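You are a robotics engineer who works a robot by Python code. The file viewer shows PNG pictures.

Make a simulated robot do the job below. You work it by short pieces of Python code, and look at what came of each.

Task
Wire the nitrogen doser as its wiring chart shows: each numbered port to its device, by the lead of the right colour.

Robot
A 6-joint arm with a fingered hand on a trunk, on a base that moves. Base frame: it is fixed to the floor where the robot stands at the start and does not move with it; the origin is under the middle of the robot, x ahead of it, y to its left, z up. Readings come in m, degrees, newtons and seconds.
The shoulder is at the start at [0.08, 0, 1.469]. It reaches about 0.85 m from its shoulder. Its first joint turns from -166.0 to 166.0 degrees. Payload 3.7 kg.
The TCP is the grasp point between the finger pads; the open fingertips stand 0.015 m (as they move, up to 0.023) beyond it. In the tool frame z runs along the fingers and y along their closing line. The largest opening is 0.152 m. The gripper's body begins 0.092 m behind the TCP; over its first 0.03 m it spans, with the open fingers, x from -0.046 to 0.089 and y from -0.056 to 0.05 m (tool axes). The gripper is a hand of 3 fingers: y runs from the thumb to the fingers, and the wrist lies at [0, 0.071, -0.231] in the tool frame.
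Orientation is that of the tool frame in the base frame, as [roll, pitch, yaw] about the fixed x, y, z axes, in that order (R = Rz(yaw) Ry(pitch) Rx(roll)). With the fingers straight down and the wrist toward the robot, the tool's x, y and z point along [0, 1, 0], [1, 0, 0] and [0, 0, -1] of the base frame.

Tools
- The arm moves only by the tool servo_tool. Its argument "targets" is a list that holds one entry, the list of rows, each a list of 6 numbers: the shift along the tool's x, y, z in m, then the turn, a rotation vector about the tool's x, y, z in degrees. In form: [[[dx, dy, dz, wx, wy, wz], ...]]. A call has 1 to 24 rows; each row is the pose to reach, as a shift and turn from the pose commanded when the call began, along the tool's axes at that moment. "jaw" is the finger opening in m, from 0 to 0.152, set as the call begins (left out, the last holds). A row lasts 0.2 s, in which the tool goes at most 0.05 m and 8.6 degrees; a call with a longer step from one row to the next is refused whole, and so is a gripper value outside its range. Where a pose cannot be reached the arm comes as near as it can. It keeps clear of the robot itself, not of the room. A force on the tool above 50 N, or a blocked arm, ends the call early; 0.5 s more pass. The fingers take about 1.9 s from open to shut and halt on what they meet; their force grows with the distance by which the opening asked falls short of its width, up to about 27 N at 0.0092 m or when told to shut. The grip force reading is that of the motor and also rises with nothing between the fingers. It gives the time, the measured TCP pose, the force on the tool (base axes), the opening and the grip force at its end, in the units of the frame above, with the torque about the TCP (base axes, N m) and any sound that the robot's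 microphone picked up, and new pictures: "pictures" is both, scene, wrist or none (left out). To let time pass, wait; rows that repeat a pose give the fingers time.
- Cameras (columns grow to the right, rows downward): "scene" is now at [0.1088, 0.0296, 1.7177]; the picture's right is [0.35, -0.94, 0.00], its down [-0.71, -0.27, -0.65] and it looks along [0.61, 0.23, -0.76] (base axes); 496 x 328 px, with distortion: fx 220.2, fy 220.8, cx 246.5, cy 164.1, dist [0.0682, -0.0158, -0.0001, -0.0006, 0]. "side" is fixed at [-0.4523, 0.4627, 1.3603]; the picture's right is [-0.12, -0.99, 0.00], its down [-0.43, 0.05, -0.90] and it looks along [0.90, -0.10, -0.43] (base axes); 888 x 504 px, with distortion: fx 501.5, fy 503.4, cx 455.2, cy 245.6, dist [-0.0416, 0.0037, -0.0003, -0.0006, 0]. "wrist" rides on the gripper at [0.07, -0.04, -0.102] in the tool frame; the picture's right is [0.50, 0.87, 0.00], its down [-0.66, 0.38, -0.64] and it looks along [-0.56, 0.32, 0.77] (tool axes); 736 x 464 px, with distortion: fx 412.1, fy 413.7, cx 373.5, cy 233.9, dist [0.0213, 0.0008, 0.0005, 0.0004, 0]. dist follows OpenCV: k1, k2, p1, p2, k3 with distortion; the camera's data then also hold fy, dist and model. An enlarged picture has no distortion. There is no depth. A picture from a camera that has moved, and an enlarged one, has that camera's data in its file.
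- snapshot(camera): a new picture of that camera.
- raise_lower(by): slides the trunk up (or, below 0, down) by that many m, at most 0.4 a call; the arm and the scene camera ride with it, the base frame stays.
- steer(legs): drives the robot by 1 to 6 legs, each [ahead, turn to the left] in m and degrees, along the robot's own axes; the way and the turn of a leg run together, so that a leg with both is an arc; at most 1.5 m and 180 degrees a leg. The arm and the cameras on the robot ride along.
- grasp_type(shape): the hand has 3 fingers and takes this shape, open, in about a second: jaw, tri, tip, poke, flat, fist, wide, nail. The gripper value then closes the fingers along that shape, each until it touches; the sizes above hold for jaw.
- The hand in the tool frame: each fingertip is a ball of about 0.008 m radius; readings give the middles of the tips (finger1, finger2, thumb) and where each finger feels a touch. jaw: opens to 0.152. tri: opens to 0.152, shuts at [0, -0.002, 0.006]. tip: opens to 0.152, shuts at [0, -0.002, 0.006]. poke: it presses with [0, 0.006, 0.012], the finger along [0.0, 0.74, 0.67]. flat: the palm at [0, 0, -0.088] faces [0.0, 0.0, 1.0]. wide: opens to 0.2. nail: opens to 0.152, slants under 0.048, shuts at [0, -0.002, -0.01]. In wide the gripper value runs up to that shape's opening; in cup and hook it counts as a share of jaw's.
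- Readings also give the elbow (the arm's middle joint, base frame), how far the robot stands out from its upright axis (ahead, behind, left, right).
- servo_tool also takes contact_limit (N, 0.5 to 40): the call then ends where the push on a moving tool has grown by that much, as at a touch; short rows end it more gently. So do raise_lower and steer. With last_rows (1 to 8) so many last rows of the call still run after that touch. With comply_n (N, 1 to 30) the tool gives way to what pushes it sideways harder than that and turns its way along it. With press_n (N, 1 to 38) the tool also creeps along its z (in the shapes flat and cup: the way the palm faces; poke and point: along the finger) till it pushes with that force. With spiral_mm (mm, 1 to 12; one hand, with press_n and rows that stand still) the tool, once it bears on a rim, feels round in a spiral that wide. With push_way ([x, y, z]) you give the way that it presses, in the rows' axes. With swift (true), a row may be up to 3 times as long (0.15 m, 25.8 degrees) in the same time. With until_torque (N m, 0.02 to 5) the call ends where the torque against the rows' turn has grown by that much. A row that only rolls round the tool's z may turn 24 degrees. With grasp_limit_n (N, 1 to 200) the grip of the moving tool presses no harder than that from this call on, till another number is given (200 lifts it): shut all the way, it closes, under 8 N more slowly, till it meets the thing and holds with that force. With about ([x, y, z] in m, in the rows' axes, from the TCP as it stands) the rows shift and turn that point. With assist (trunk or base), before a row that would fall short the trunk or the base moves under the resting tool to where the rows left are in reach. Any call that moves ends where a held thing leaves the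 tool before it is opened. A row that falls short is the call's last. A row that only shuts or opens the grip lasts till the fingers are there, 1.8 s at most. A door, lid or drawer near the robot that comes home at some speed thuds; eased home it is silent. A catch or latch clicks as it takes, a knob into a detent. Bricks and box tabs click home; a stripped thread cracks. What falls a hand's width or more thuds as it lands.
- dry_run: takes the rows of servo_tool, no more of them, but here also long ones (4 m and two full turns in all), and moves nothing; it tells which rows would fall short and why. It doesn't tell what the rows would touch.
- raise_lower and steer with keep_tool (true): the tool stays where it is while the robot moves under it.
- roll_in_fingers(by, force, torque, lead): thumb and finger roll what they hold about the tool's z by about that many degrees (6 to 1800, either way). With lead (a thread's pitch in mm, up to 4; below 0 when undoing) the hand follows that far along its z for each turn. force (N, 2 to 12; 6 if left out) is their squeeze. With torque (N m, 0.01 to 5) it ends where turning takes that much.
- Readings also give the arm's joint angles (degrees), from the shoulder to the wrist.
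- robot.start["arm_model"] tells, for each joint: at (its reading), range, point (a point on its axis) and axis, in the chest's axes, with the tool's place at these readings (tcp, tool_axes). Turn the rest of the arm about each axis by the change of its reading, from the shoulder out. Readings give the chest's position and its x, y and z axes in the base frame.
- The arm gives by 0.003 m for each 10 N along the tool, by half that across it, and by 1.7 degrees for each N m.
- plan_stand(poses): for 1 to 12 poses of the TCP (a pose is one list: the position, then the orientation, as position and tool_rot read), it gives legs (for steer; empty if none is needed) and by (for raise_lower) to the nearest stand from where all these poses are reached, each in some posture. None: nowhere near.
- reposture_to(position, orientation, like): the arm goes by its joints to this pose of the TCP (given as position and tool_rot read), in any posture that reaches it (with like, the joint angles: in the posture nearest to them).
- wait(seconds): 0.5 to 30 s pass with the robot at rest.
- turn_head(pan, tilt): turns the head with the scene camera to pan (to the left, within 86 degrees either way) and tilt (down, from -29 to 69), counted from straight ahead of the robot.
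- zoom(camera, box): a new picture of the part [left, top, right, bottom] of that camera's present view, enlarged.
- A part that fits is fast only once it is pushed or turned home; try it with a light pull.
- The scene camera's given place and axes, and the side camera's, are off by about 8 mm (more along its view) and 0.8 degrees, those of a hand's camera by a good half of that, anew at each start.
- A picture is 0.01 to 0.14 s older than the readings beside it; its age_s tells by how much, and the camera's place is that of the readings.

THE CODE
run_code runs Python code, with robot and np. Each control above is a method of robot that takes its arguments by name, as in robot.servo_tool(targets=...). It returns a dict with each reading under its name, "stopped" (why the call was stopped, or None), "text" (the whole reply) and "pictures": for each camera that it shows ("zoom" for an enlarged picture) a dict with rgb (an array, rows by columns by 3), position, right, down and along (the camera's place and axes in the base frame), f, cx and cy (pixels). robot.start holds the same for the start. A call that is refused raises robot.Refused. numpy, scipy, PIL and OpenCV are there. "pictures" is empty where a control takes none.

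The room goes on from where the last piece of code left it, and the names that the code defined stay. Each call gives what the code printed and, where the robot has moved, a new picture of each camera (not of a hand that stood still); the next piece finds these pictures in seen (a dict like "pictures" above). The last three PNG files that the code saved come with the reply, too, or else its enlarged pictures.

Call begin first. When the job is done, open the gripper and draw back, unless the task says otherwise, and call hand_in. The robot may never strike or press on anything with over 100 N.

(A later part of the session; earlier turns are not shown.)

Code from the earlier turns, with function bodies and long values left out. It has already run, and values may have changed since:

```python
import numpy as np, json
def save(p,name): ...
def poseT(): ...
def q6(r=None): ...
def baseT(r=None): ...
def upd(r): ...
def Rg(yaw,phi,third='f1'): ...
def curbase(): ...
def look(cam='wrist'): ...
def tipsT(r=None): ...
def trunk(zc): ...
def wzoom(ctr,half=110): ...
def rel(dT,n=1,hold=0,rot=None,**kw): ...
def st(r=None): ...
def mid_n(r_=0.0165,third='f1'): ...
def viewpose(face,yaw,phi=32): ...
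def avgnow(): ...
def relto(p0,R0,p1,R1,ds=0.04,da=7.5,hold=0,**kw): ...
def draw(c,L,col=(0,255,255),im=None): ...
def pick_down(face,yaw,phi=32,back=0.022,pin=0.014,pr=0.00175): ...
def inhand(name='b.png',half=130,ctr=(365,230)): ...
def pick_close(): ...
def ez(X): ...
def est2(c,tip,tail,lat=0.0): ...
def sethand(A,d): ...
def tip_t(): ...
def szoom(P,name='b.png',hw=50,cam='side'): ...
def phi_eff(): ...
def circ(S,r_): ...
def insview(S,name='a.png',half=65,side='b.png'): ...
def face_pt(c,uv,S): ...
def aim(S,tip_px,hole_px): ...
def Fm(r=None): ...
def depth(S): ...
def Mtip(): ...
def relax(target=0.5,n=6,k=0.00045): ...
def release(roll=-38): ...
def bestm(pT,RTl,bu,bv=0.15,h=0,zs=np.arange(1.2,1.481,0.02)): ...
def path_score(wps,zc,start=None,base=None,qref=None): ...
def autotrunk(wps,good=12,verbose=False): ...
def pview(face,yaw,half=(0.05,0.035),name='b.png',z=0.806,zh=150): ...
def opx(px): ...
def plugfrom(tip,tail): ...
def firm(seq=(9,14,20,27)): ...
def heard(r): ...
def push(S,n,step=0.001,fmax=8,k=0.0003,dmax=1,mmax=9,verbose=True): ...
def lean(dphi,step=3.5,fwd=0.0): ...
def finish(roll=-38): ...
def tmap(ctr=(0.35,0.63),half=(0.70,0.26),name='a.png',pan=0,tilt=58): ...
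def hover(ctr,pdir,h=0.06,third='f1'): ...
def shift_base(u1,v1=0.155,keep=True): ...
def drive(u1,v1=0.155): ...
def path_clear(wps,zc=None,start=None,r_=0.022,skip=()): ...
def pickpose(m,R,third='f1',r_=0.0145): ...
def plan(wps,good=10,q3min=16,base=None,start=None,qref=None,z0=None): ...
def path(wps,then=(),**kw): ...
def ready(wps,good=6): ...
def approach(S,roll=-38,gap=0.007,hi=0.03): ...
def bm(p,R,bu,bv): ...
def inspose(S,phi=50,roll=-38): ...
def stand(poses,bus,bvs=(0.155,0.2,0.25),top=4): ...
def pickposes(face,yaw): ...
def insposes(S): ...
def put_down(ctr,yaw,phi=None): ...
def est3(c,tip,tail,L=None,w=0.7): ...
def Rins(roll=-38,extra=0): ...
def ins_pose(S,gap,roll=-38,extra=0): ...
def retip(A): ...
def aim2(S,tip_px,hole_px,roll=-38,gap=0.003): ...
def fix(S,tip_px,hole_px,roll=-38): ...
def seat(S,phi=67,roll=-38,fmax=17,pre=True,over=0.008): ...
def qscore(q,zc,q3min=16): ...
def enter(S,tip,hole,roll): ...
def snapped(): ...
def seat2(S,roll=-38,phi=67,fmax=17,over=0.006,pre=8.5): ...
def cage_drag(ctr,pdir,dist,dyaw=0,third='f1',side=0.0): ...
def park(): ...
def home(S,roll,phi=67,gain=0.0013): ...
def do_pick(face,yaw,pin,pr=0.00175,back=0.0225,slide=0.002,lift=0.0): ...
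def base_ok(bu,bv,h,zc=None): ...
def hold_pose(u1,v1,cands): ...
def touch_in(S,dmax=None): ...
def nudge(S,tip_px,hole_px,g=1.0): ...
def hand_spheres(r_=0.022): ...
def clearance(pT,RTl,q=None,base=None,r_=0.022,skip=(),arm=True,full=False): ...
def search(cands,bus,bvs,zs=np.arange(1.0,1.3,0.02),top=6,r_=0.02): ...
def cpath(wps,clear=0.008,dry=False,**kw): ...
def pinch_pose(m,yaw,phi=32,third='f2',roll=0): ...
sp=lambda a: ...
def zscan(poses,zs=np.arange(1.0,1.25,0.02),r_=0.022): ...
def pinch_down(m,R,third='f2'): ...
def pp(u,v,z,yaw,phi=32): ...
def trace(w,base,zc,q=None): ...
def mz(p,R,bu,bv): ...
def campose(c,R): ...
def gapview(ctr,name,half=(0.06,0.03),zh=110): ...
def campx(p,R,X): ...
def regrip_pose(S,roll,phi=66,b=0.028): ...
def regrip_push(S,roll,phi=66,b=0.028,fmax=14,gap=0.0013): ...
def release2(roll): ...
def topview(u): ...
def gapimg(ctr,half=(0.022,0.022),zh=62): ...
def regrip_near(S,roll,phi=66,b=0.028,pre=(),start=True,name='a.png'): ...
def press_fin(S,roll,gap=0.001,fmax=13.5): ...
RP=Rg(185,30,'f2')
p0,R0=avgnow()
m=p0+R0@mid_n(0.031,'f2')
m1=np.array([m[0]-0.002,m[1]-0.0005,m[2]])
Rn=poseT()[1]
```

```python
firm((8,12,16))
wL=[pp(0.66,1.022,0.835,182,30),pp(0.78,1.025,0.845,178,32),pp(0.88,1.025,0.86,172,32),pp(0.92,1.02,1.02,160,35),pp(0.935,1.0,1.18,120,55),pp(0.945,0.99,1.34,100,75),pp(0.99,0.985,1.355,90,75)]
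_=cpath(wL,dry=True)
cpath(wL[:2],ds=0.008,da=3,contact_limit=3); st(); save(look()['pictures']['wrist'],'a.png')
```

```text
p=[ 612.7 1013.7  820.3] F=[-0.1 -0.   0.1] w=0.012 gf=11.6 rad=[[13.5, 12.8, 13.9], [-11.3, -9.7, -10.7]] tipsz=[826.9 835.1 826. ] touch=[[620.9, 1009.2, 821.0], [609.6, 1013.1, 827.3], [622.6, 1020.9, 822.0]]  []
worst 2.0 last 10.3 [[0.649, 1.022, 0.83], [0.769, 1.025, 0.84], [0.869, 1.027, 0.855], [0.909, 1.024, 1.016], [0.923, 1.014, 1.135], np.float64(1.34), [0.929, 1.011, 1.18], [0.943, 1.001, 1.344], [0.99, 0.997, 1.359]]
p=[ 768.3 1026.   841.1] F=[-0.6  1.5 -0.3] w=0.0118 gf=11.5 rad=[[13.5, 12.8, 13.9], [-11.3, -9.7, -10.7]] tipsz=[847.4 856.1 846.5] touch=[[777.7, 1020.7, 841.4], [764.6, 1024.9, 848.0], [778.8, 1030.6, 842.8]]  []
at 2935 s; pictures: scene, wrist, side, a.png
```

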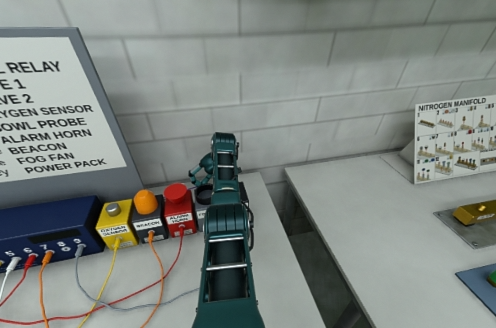

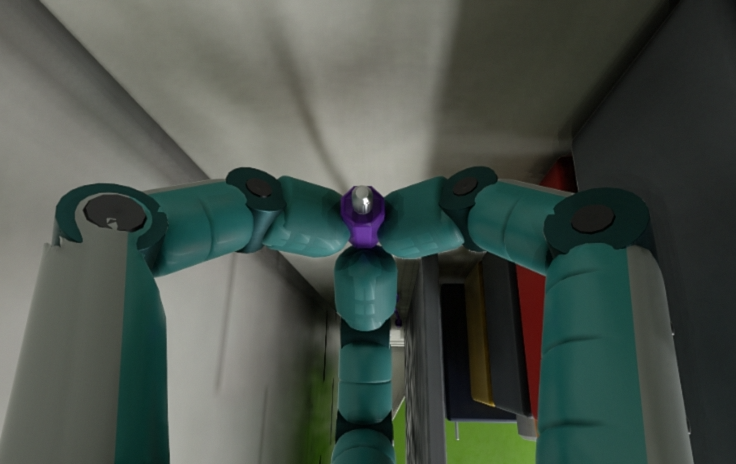

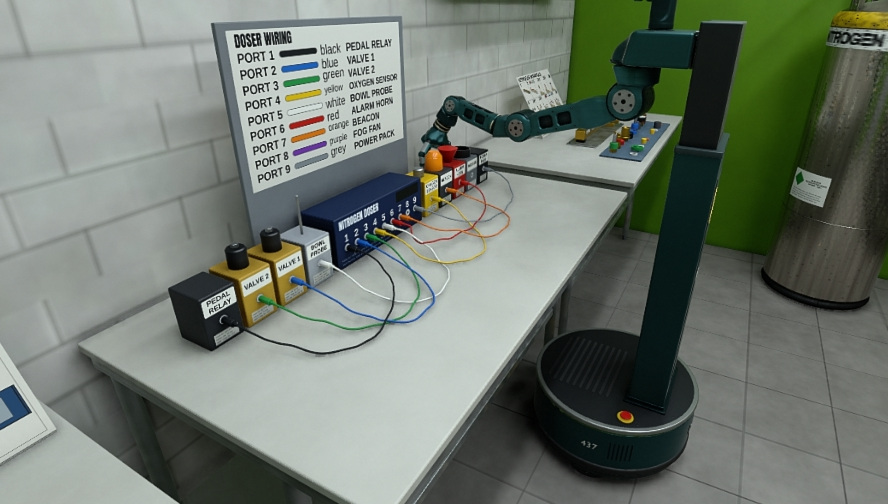

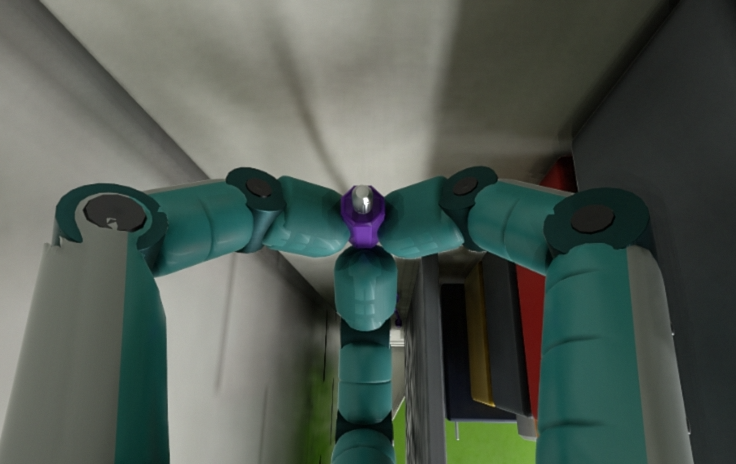

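```python
firm((20,))
opts={'a':[pp(0.85,1.025,0.87,175,32),pp(0.89,1.02,1.02,158,35),pp(0.92,1.0,1.18,120,55),pp(0.945,0.99,1.34,100,75),pp(0.99,0.985,1.355,90,75)],
'b':[pp(0.86,1.025,0.87,170,32),pp(0.90,1.02,1.02,150,40),pp(0.92,1.0,1.18,115,58),pp(0.945,0.99,1.34,100,75),pp(0.99,0.985,1.355,90,75)],
'c':[pp(0.84,1.025,0.87,175,32),pp(0.86,1.02,1.02,155,38),pp(0.90,1.0,1.18,120,55),pp(0.945,0.99,1.34,100,75),pp(0.99,0.985,1.355,90,75)]}
sc={k:plan(w,clear=0.008)[0] for k,w in opts.items()}; print(sc)
wL=opts[max(sc,key=sc.get)]; _=cpath(wL,dry=True)
cpath(wL[:2],ds=0.008,da=3,contact_limit=3); st(); print(q6(),curbase()[0])
r=upd(robot.turn_head(pan=0,tilt=30)); szoom([0.78,1.02,0.92],'a.png',hw=70,cam='scene')
```

```text
p=[ 768.2 1026.   841.1] F=[-0.1  0.2 -0.4] w=0.0116 gf=13.5 rad=[[13.5, 12.8, 13.9], [-11.3, -9.7, -10.7]] tipsz=[847.4 856.1 846.5] touch=[[777.9, 1020.4, 843.2], [765.3, 1025.0, 847.9], [780.1, 1031.0, 843.8]]  []
{'a': np.float64(2.8298999364854853), 'b': np.float64(0.19567308414299367), 'c': np.float64(2.4826195898202834)}
worst 2.8 last 10.3 [[0.839, 1.026, 0.865], [0.879, 1.024, 1.016], [0.901, 1.016, 1.12], np.float64(1.34), [0.914, 1.011, 1.18], [0.943, 1.001, 1.344], [0.99, 0.997, 1.359]]
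p=[ 878.5 1023.8 1016. ] F=[-0.5  0.3 -0.2] w=0.0116 gf=14.1 rad=[[13.5, 11.3, 13.9], [-11.3, -11.3, -10.7]] tipsz=[1021.7 1031.7 1020.7] touch=[[885.6, 1014.8, 1018.2], [876.3, 1023.6, 1023.1], [890.4, 1025.4, 1019.1]]  []
[  15.9   77.8   47.8    6.8  -90.6 -131.8] [0.7879 0.2987 1.1376]
at 2948 s; pictures: scene, wrist, side, a.png
```

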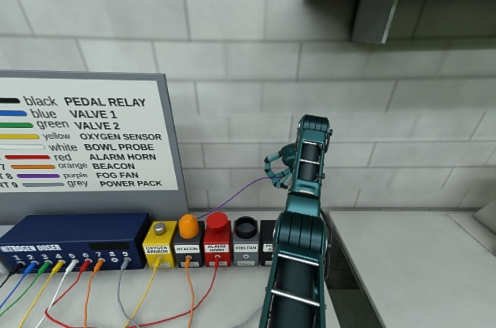

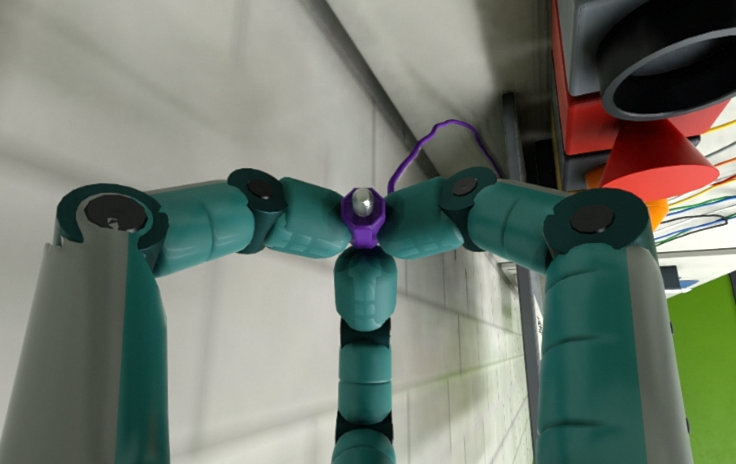

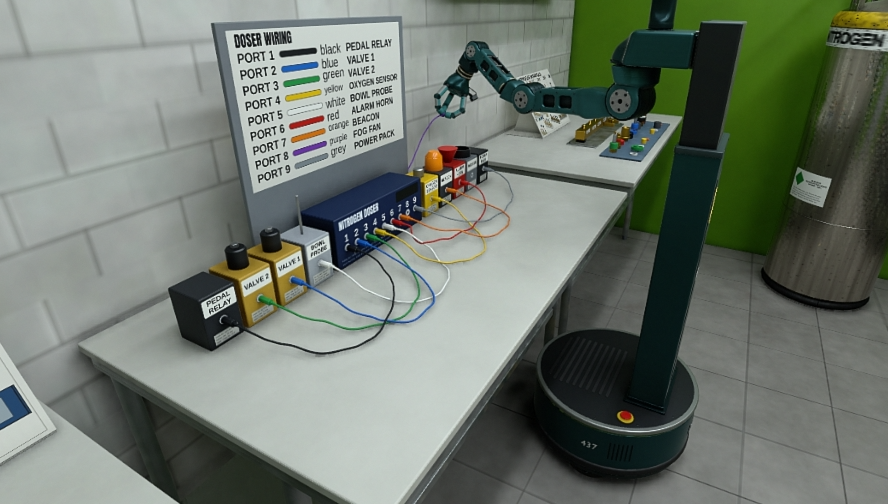

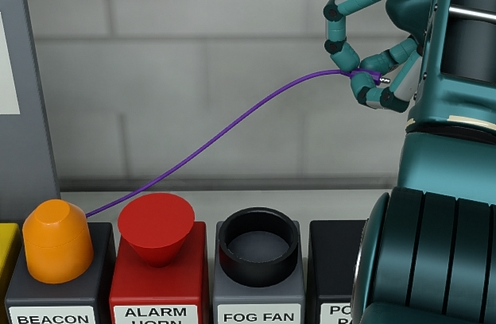

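```python
cpath(wL[2:4],ds=0.01,da=3,contact_limit=3); st(); print(q6(),curbase()[0])
r=upd(robot.turn_head(pan=0,tilt=42)); szoom([0.8,1.0,0.95],'a.png',hw=60,cam='scene')
cpath(wL[4:],ds=0.008,da=3,contact_limit=3); st()
szoom([0.88,1.0,0.85],'b.png',hw=50,cam='scene')
```

```text
p=[ 945.5  999.1 1345.4] F=[-0.1  0.4 -0.5] w=0.0119 gf=14.3 rad=[[14.5, 11.3, 13.9], [-11.1, -11.3, -10.7]] tipsz=[1341.4 1359.3 1341.2] touch=[[942.3, 989.9, 1340.7], [944.8, 996.5, 1352.6], [954.3, 989.8, 1341.7]]  []
[  18.    63.3  101.7  -10.3 -106.1  -73.2] [0.7874 0.2977 1.319 ]
p=[ 987.9  997.2 1358.8] F=[ 0.2  0.2 -0.8] w=0.0121 gf=14.0 rad=[[14.5, 11.3, 13.9], [-11.1, -11.3, -10.7]] tipsz=[1354.8 1372.7 1354.6] touch=[[983.0, 988.3, 1352.6], [985.7, 994.3, 1365.6], [994.6, 986.3, 1354.0]]  []
at 2972 s; pictures: scene, wrist, side, a.png, b.png
```

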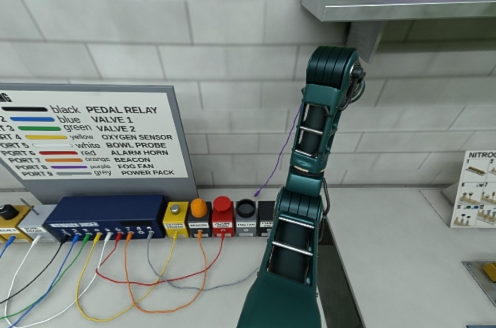

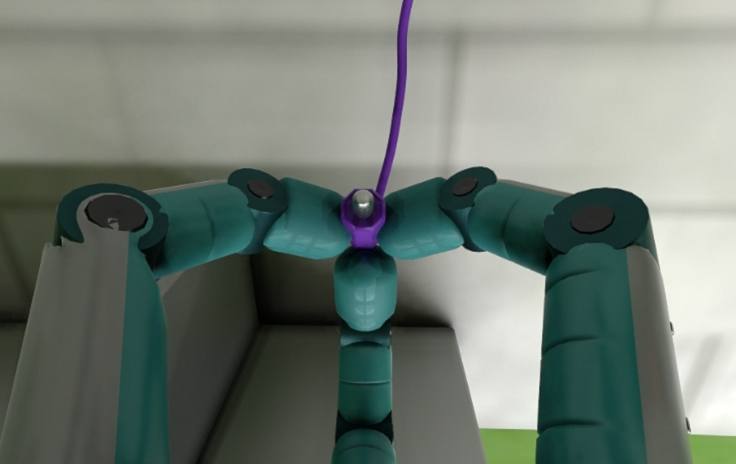

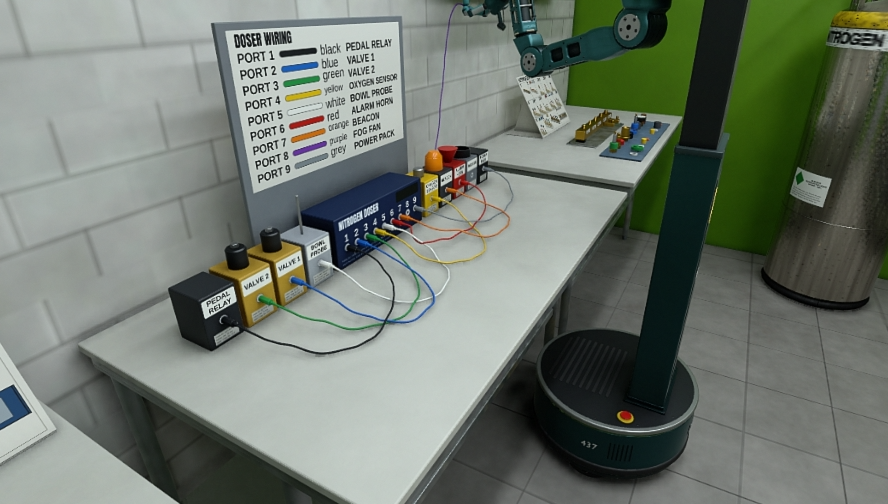

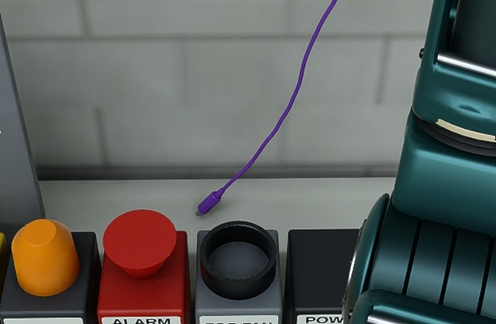

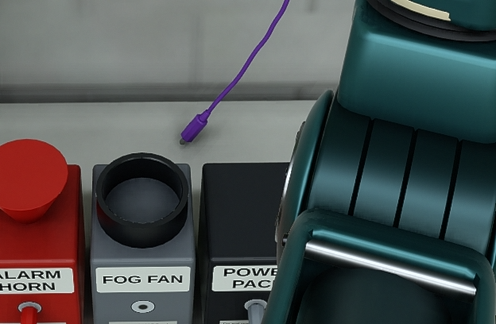

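```python
p,R=poseT(); print(clearance(p+[0,0,0.025],R,full=True))
r=upd(robot.raise_lower(by=0.025,contact_limit=4)); st()
szoom([0.88,1.0,0.85],'a.png',hw=50,cam='scene')
r=upd(robot.steer(legs=[[-0.14,0]],contact_limit=4)); st(); print(baseT())
r=upd(robot.turn_head(pan=0,tilt=42)); szoom([0.93,0.93,0.85],'b.png',hw=60,cam='scene'); szoom([0.93,0.9,0.9],'c.png',hw=90)
```

```text
[(np.float64(17.7), 'shelf', 24), (np.float64(27.9), 'bracket', 20), (np.float64(112.8), 'wall', 8)]
p=[ 988.3  997.3 1384.3] F=[-0.2  0.5 -0.2] w=0.0121 gf=13.8 rad=[[14.5, 11.3, 13.9], [-11.1, -11.3, -10.7]] tipsz=[1380.3 1398.2 1380.1] touch=[[982.8, 988.1, 1379.4], [987.8, 994.8, 1391.5], [994.0, 986.6, 1379.7]]  []
p=[ 986.4  861.  1383.2] F=[-0.2 -0.6  0.1] w=0.0121 gf=13.9 rad=[[14.5, 11.3, 13.9], [-11.1, -11.3, -10.7]] tipsz=[1379.2 1397.1 1379. ] touch=[[980.6, 852.0, 1377.8], [985.5, 858.4, 1390.3], [992.3, 851.2, 1378.4]]  []
(np.float64(0.7859118058456668), np.float64(0.16015090830964052), np.float64(-0.30000000000000426))
at 2982 s; pictures: scene, wrist, side, a.png, b.png, c.png
```

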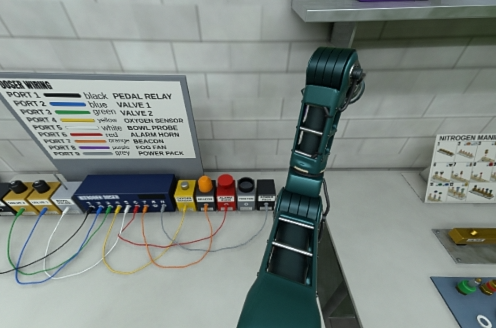

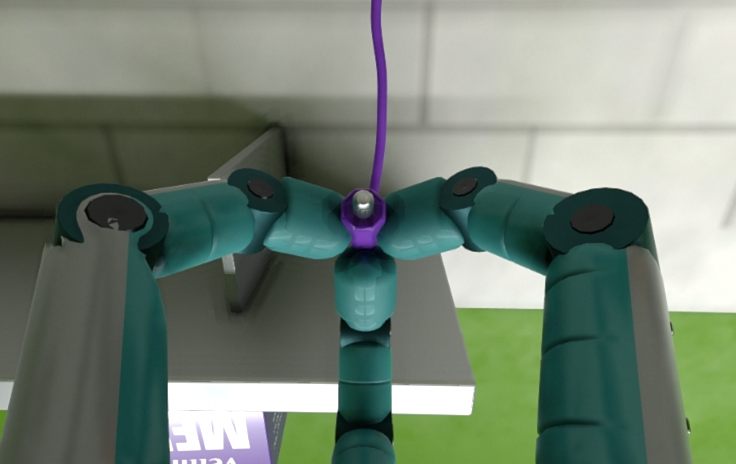

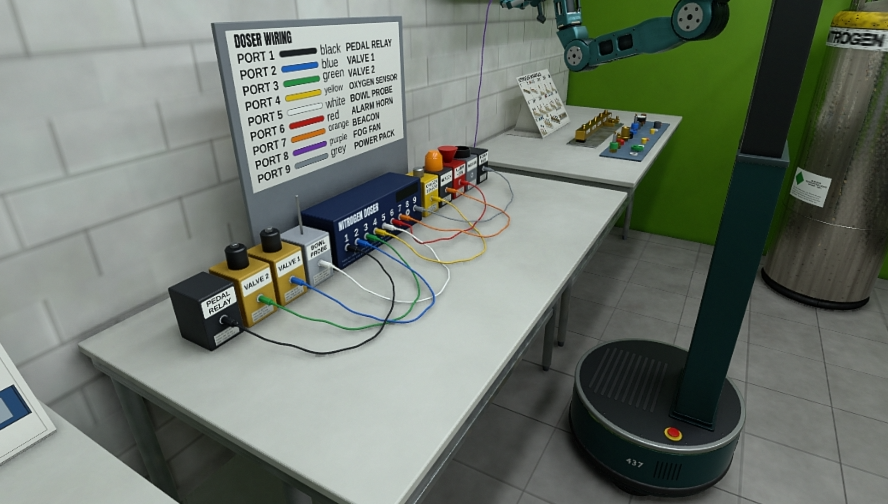

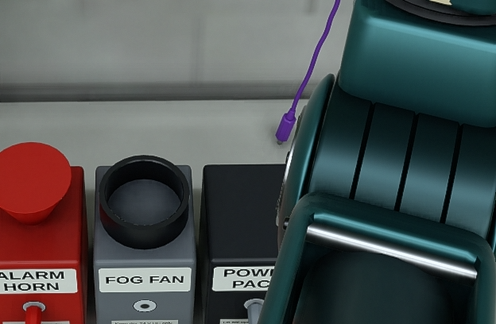

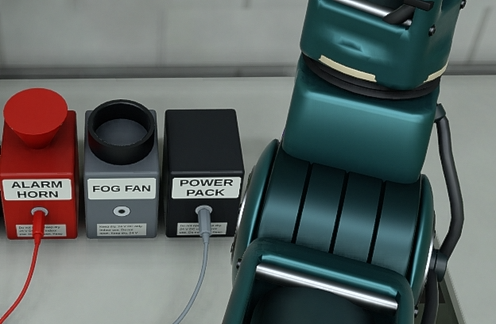

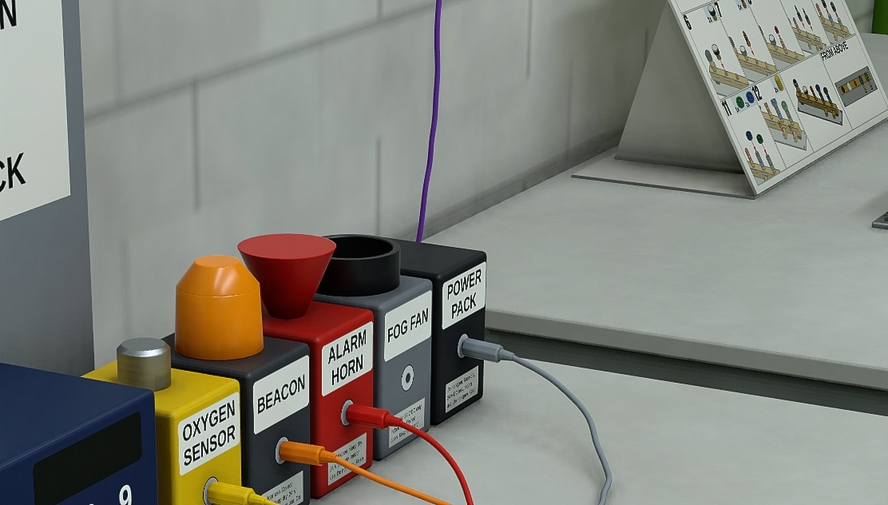

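```python
r=rel([-0.02,0,0],n=4,contact_limit=3)
r=upd(robot.steer(legs=[[-0.17,0]],contact_limit=4)); st(); szoom([0.95,0.8,0.85],'a.png',hw=90)
r=rel([-0.015,0,0],n=3,contact_limit=3)
r=upd(robot.steer(legs=[[-0.15,0]],contact_limit=4)); st(); print(baseT()); szoom([0.93,0.65,0.85],'b.png',hw=90)
```

```text
p=[ 963.2  694.9 1384. ] F=[1.  0.5 0.1] w=0.0114 gf=13.9 rad=[[14.5, 11.3, 13.9], [-11.1, -11.3, -10.7]] tipsz=[1380.  1397.9 1379.8] touch=[[957.7, 686.6, 1378.8], [962.4, 692.0, 1391.4], [969.3, 684.8, 1379.4]]  []
p=[ 948.7  545.6 1382.8] F=[-0.2  0.4 -0.2] w=0.0119 gf=13.8 rad=[[14.5, 11.3, 13.9], [-11.1, -11.3, -10.7]] tipsz=[1378.8 1396.6 1378.6] touch=[[943.0, 537.2, 1377.4], [947.6, 542.9, 1390.1], [955.7, 535.2, 1378.1]]  []
(np.float64(0.7814911722042069), np.float64(-0.15156054158947363), np.float64(-0.4000000000000057))
at 2995 s; pictures: scene, wrist, side, a.png, b.png
```

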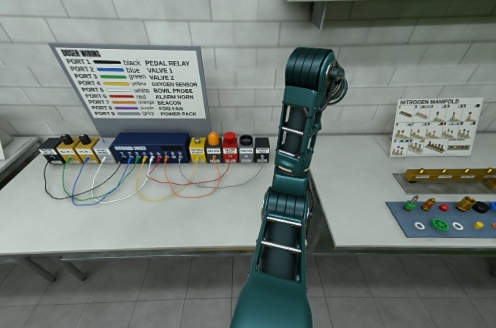

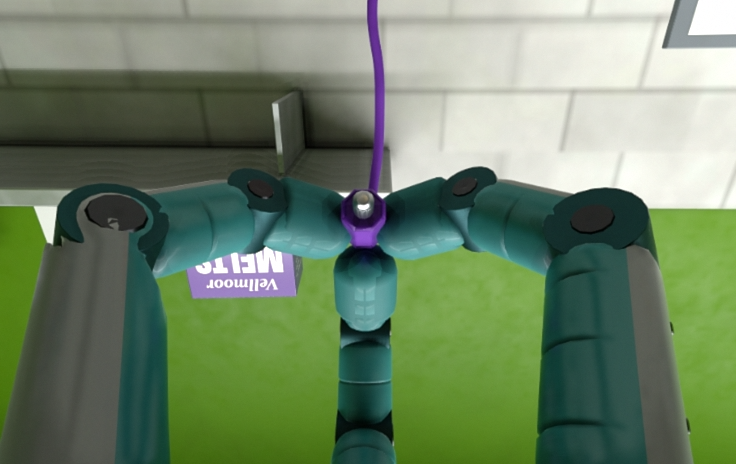

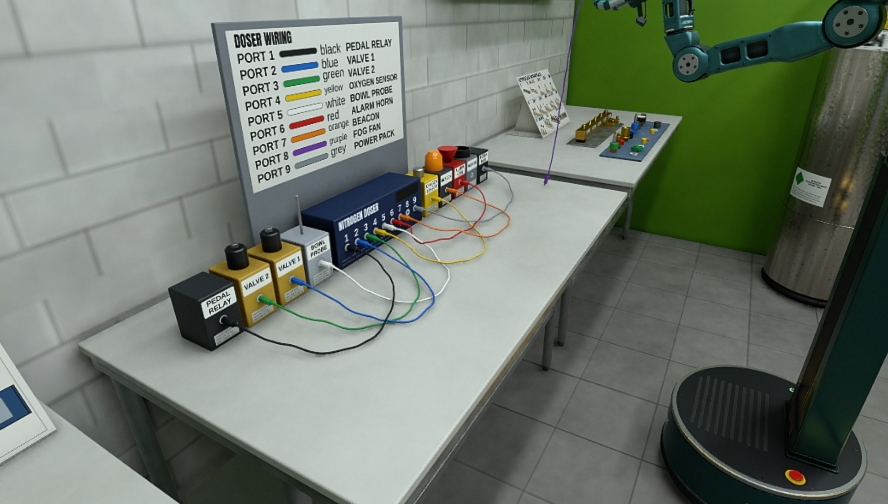

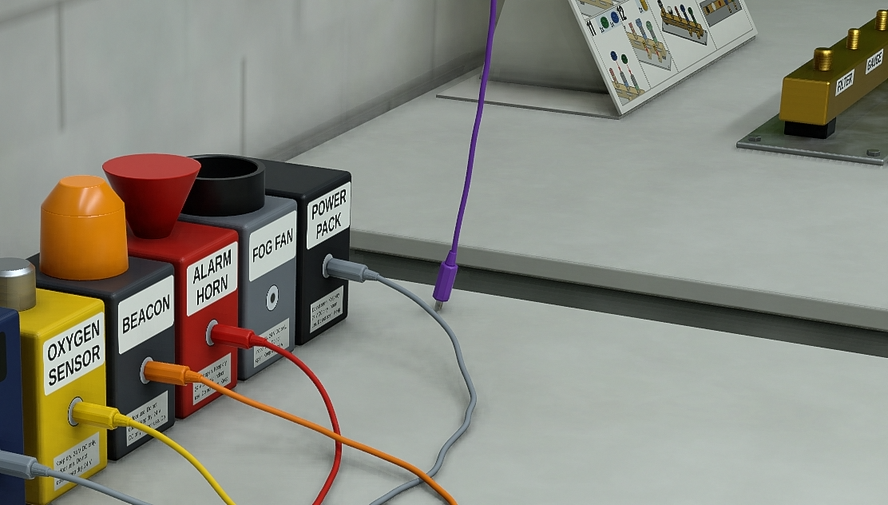

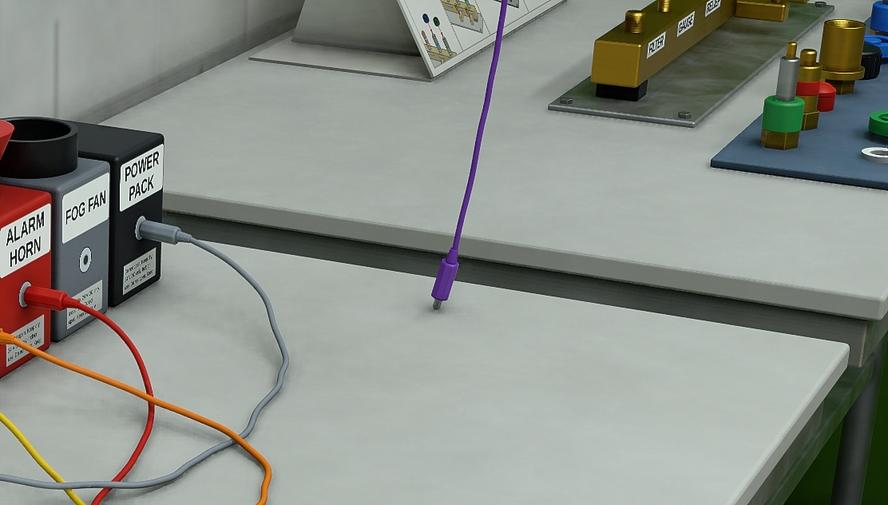

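```python
r=upd(robot.steer(legs=[[-0.03,0]],contact_limit=4)); r=upd(robot.raise_lower(by=-0.025,contact_limit=4)); r=upd(robot.steer(legs=[[-0.02,0]],contact_limit=4)); st(); print(baseT())
w=[pp(0.92,0.47,1.33,90,74),pp(0.86,0.45,1.27,88,72),pp(0.76,0.44,1.15,85,65),pp(0.66,0.44,1.02,82,55)]
_=cpath(w,dry=True); cpath(w,ds=0.015,da=4); st()
tmap((0.62,0.66),(0.45,0.30),'a.png',pan=10,tilt=52)
```

```text
p=[ 949.9  498.2 1358.2] F=[-0.3 -0.5 -0.9] w=0.0119 gf=13.9 rad=[[14.5, 11.3, 13.9], [-11.1, -11.3, -10.7]] tipsz=[1354.2 1372.1 1354. ] touch=[[943.5, 489.6, 1353.0], [948.8, 495.7, 1365.2], [956.7, 487.6, 1353.6]]  []
(np.float64(0.7858602812788875), np.float64(-0.2029465405181074), np.float64(-0.4000000000000057))
worst 6.6 last 13.9 [np.float64(1.4), [0.92, 0.482, 1.334], [0.86, 0.462, 1.274], [0.761, 0.452, 1.152], [0.662, 0.452, 1.02]]
p=[ 659.8  453.3 1020.8] F=[ 0.3 -0.1 -0.4] w=0.0119 gf=14.0 rad=[[14.5, 11.3, 13.9], [-11.1, -11.3, -10.7]] tipsz=[1021.3 1036.6 1021. ] touch=[[652.4, 443.3, 1019.3], [659.2, 453.5, 1029.0], [663.9, 439.5, 1020.2]]  []
at 3015 s; pictures: scene, wrist, side, a.png
```

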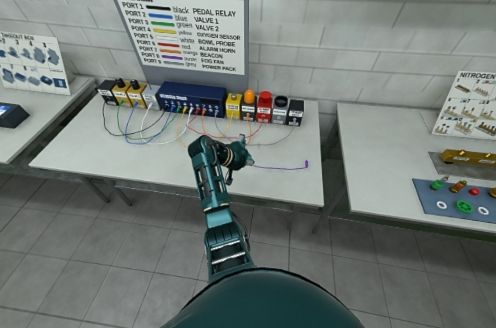

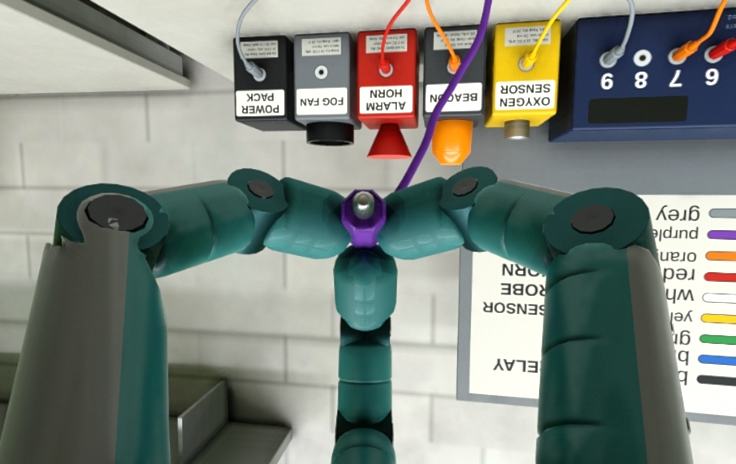

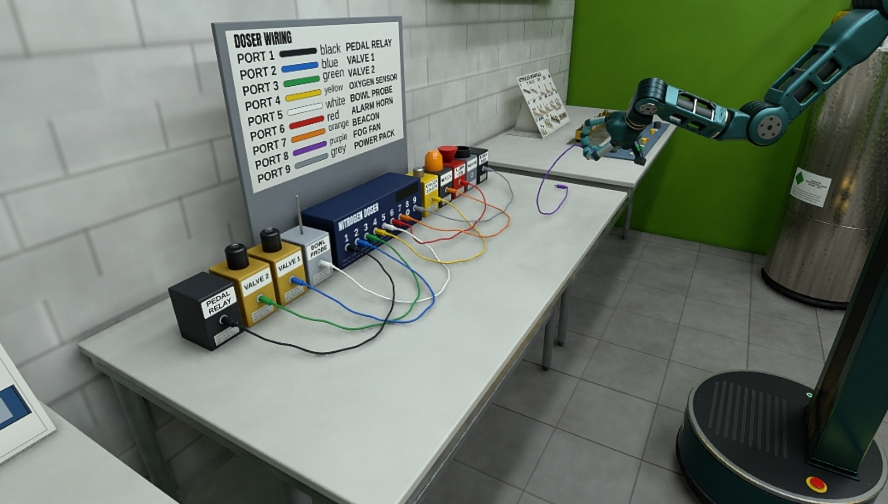

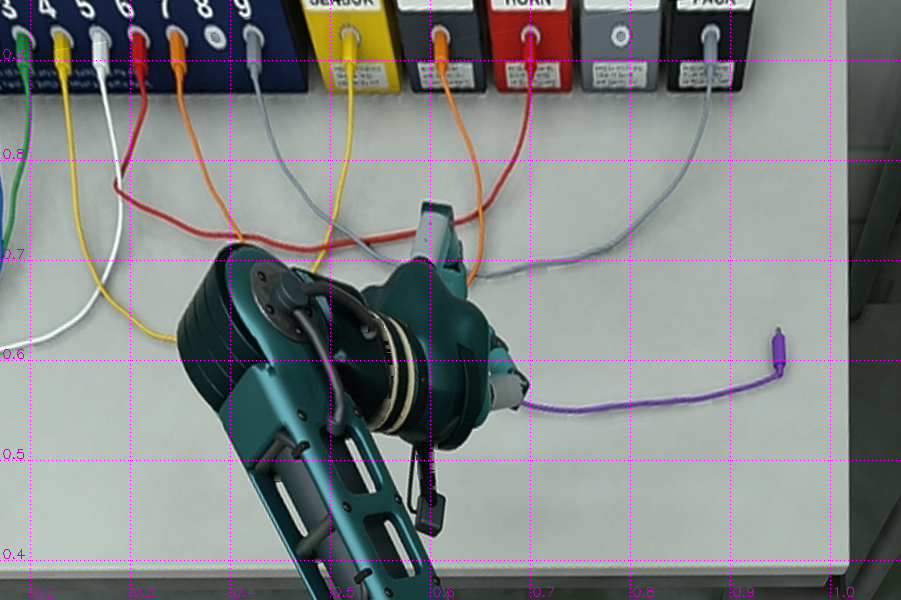

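```python
cands=[(f'{u},{v},{z},{y},{ph}',pp(u,v,z,y,ph)) for (u,v,z) in [(0.62,0.46,0.95),(0.58,0.47,0.93),(0.58,0.50,0.92),(0.62,0.48,0.92)] for y in (75,82,90) for ph in (55,48)]
b=hold_pose(0.30,0.02,cands); print(plan([(b[3],b[4])])[0])
```

```text
24.3 0.58,0.5,0.92,90,55 1.3 [0.58   0.5123 0.9202]
24.2 0.62,0.48,0.92,90,48 1.34 [0.62   0.4923 0.9187]
22.5 0.58,0.47,0.93,90,48 1.34 [0.58   0.4823 0.9287]
11.522765347663636
at 3015 s; pictures: none, as the robot has not moved
```

```python
cpath([pp(0.58,0.47,0.93,90,48)],ds=0.015,da=4); trunk(1.34)
shift_base(0.30,0.03,keep=True); st(); print(q6())
w=[pp(0.56,0.47,0.91,65,45),pp(0.53,0.47,0.89,40,38),pp(0.49,0.48,0.875,15,32),pp(0.45,0.49,0.85,-5,32)]
_=cpath(w,dry=True)
tmap((0.62,0.66),(0.45,0.30),'a.png',pan=-25,tilt=55)
```

```text
base path margin 20.4 best 1.33 20.9
t=3050.1 T=[0.5933 0.4727 0.9271] F=[0.3 1.  0.2] w=0.0113 gf=14.0 J=[45.6, 5.1, 0.0, 115.8, -8.0, -80.6, -92.4] [ 0.304  0.032 -0.9  ]
p=[593.3 472.7 927.1] F=[0.3 1.  0.2] w=0.0113 gf=14.0 rad=[[13.7, 11.3, 12.4], [-10.5, -11.3, -11.0]] tipsz=[929.2 943.1 930.3] touch=[[588.4, 462.1, 927.2], [592.8, 473.2, 933.6], [599.7, 461.6, 927.5]]  []
[ 45.6   5.1 115.8  -8.  -80.6 -92.4]
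worst 6.7 last 14.4 [[0.565, 0.481, 0.908], [0.555, 0.48, 0.899], np.float64(1.46), [0.539, 0.478, 0.887], [0.501, 0.483, 0.87], [0.461, 0.489, 0.845]]
at 3052 s; pictures: scene, wrist, side, a.png
```

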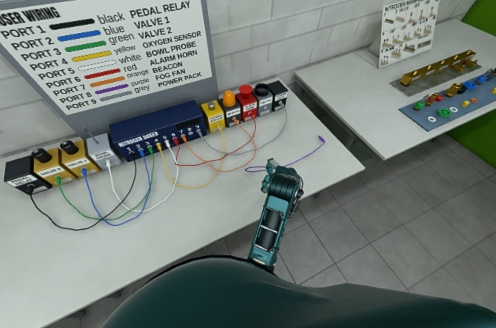

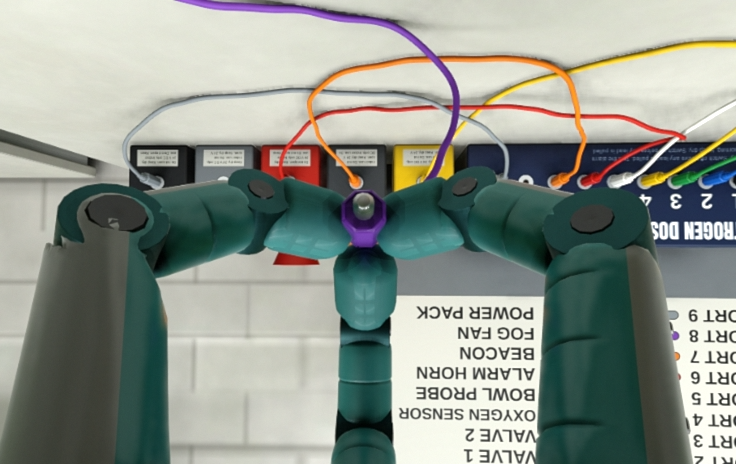

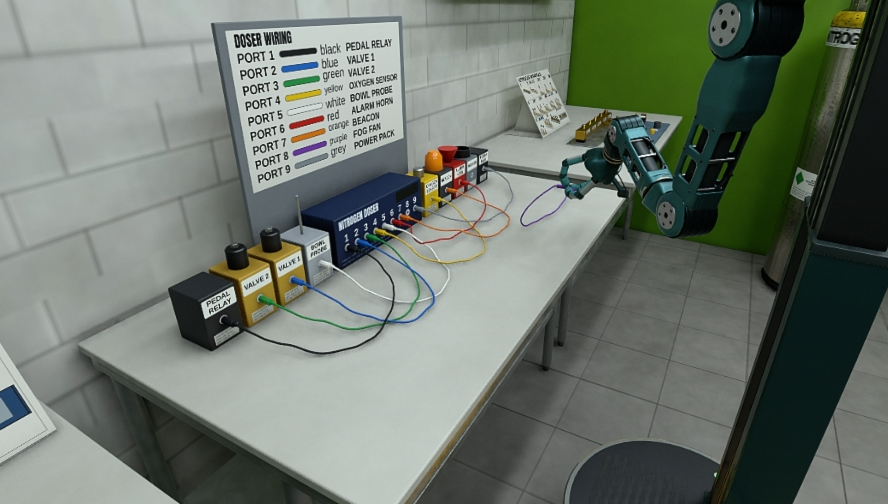

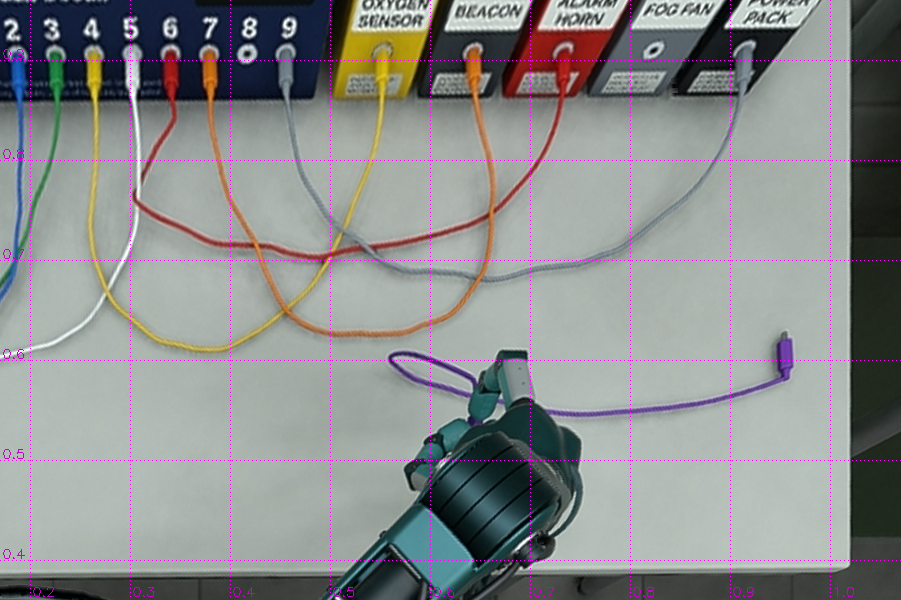

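```python
w=[pp(0.55,0.47,0.91,65,45),pp(0.51,0.48,0.89,40,38),pp(0.46,0.49,0.875,15,32),pp(0.41,0.50,0.85,0,32)]
for e in [pp(0.385,0.51,0.835,-8,32),pp(0.385,0.51,0.805,-8,32)]: print(mz(*e,0.304,0.032),mz(*e,0.304,0.07))
_=cpath(w,dry=True); cpath(w,ds=0.015,da=4); st()
tmap((0.62,0.66),(0.45,0.30),'a.png',pan=-25,tilt=55)
```

```text
12@1.42   16@1.46
   8@1.38   11@1.42
worst 5.6 last 15.3 [[0.555, 0.481, 0.908], [0.541, 0.484, 0.899], np.float64(1.46), [0.519, 0.488, 0.887], [0.471, 0.493, 0.87], [0.421, 0.5, 0.845]]
p=[422.3 499.6 844.9] F=[0.6 0.3 0.2] w=0.0111 gf=14.5 rad=[[13.7, 11.0, 12.4], [-10.5, -11.2, -11.0]] tipsz=[850.1 860.2 851.1] touch=[[412.0, 505.3, 847.7], [424.7, 499.7, 850.8], [411.7, 493.3, 849.3]]  []
at 3063 s; pictures: scene, wrist, side, a.png
```

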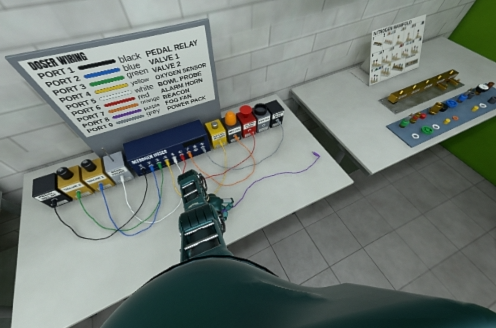

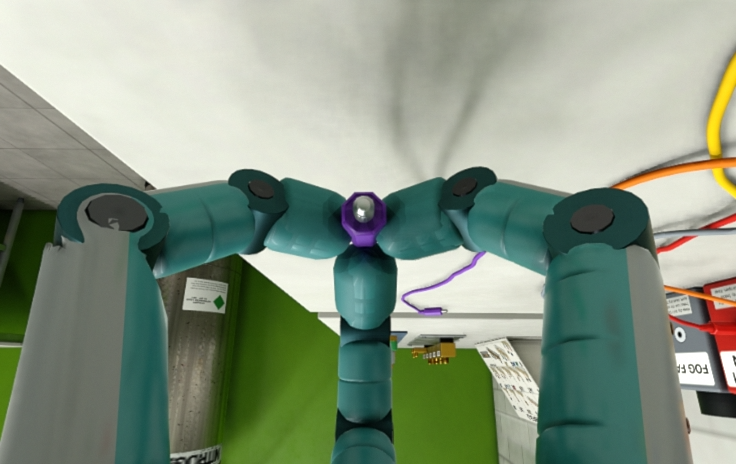

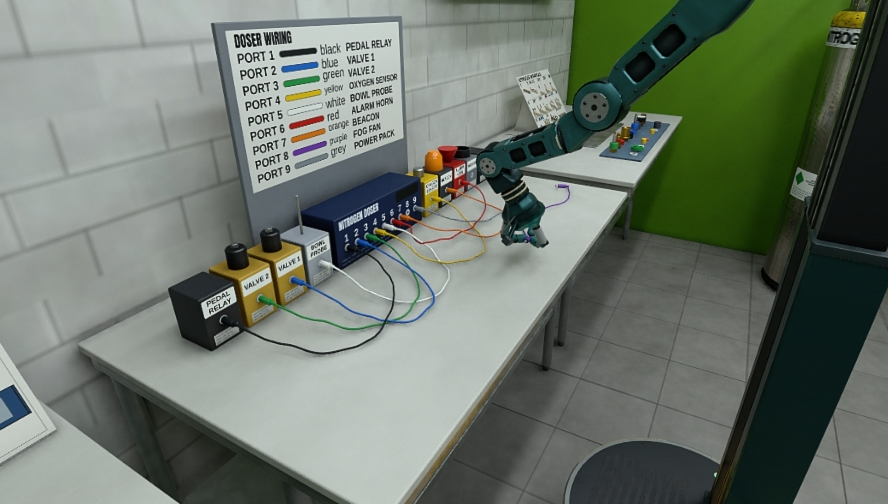

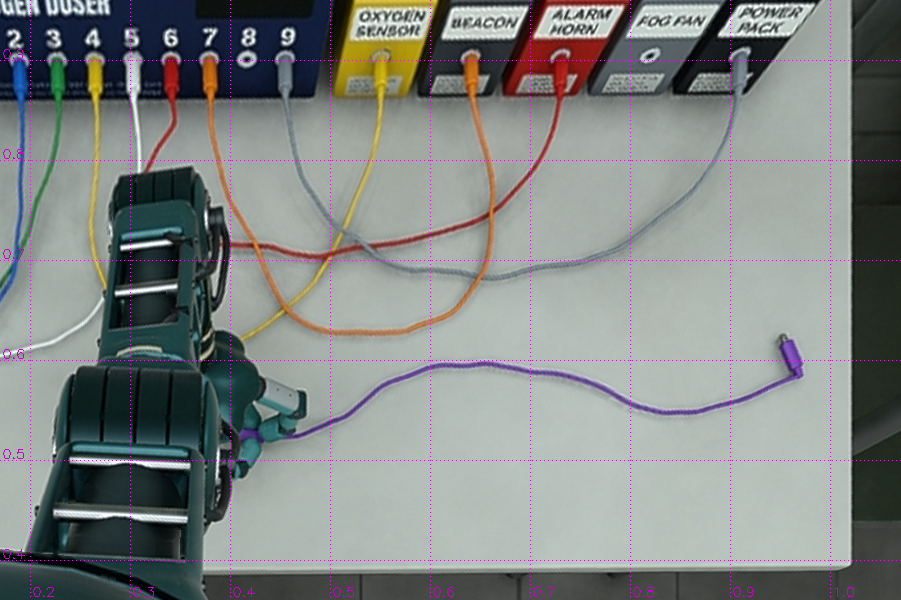

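```python
cpath([pp(0.37,0.515,0.835,-10,32)],ds=0.008,da=3,contact_limit=3); st()
tmap((0.62,0.66),(0.45,0.30),'a.png',pan=-25,tilt=55)
```

```text
p=[381.1 512.9 831.9] F=[-0.  -0.1  0. ] w=0.0112 gf=14.1 rad=[[13.7, 11.4, 12.4], [-10.5, -10.9, -11.0]] tipsz=[837.2 847.2 838.2] touch=[[372.3, 521.4, 834.7], [382.8, 513.5, 837.4], [368.9, 508.7, 835.8]]  []
at 3068 s; pictures: scene, wrist, side, a.png
```

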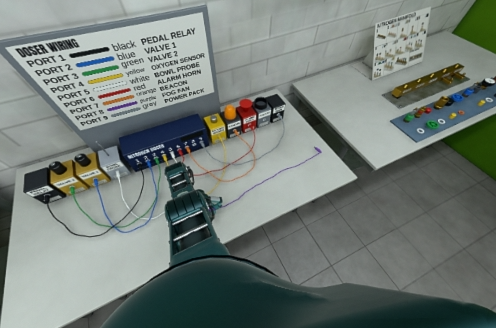

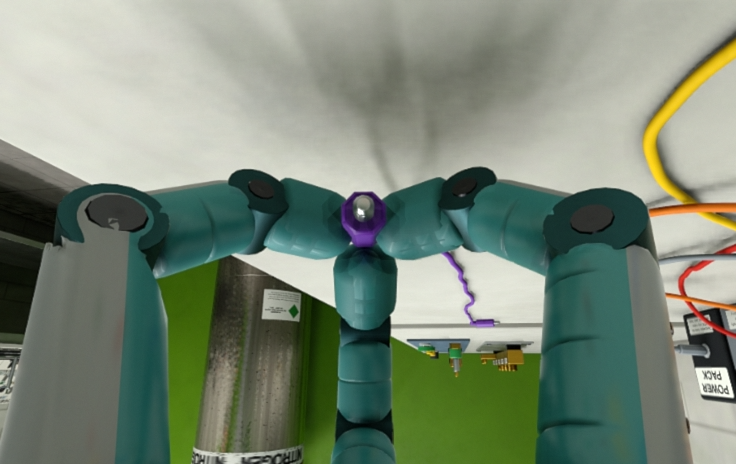

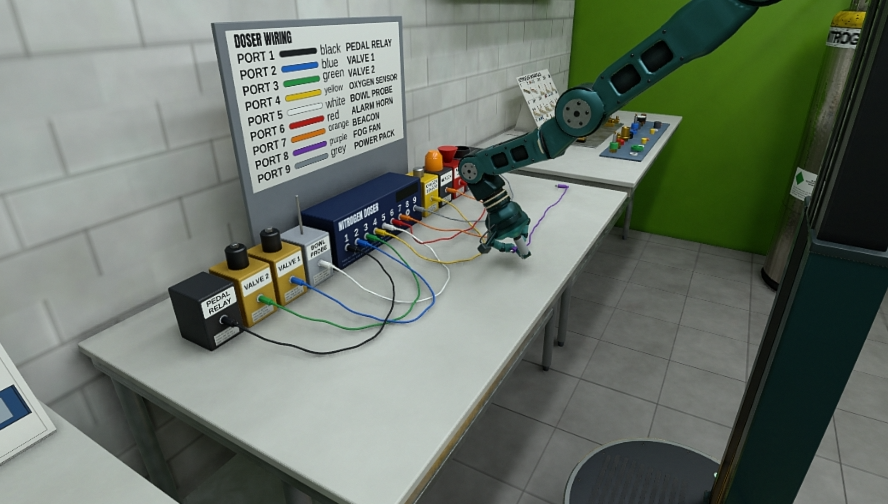

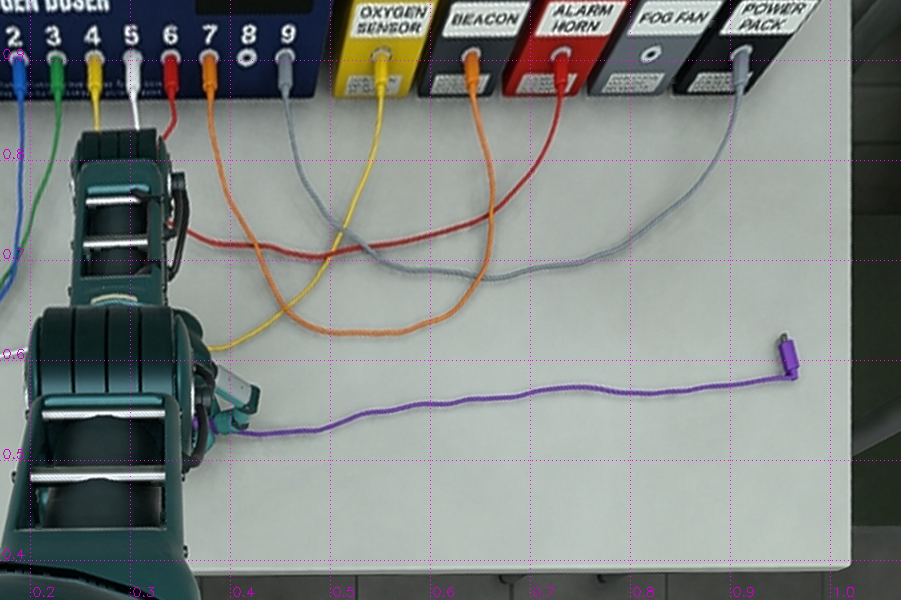

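```python
cpath([pp(0.34,0.515,0.835,-6,32)],ds=0.005,da=3,contact_limit=3); st()
tmap((0.62,0.66),(0.45,0.30),'a.png',pan=-25,tilt=55)
```

```text
p=[350.3 516.8 830.1] F=[-0.3  0.3  0. ] w=0.0112 gf=13.7 rad=[[13.7, 11.7, 12.4], [-10.5, -11.0, -11.0]] tipsz=[835.3 845.7 836.4] touch=[[341.5, 524.0, 833.8], [352.1, 516.2, 836.3], [339.3, 511.3, 834.1]]  []
at 3071 s; pictures: scene, wrist, side, a.png
```

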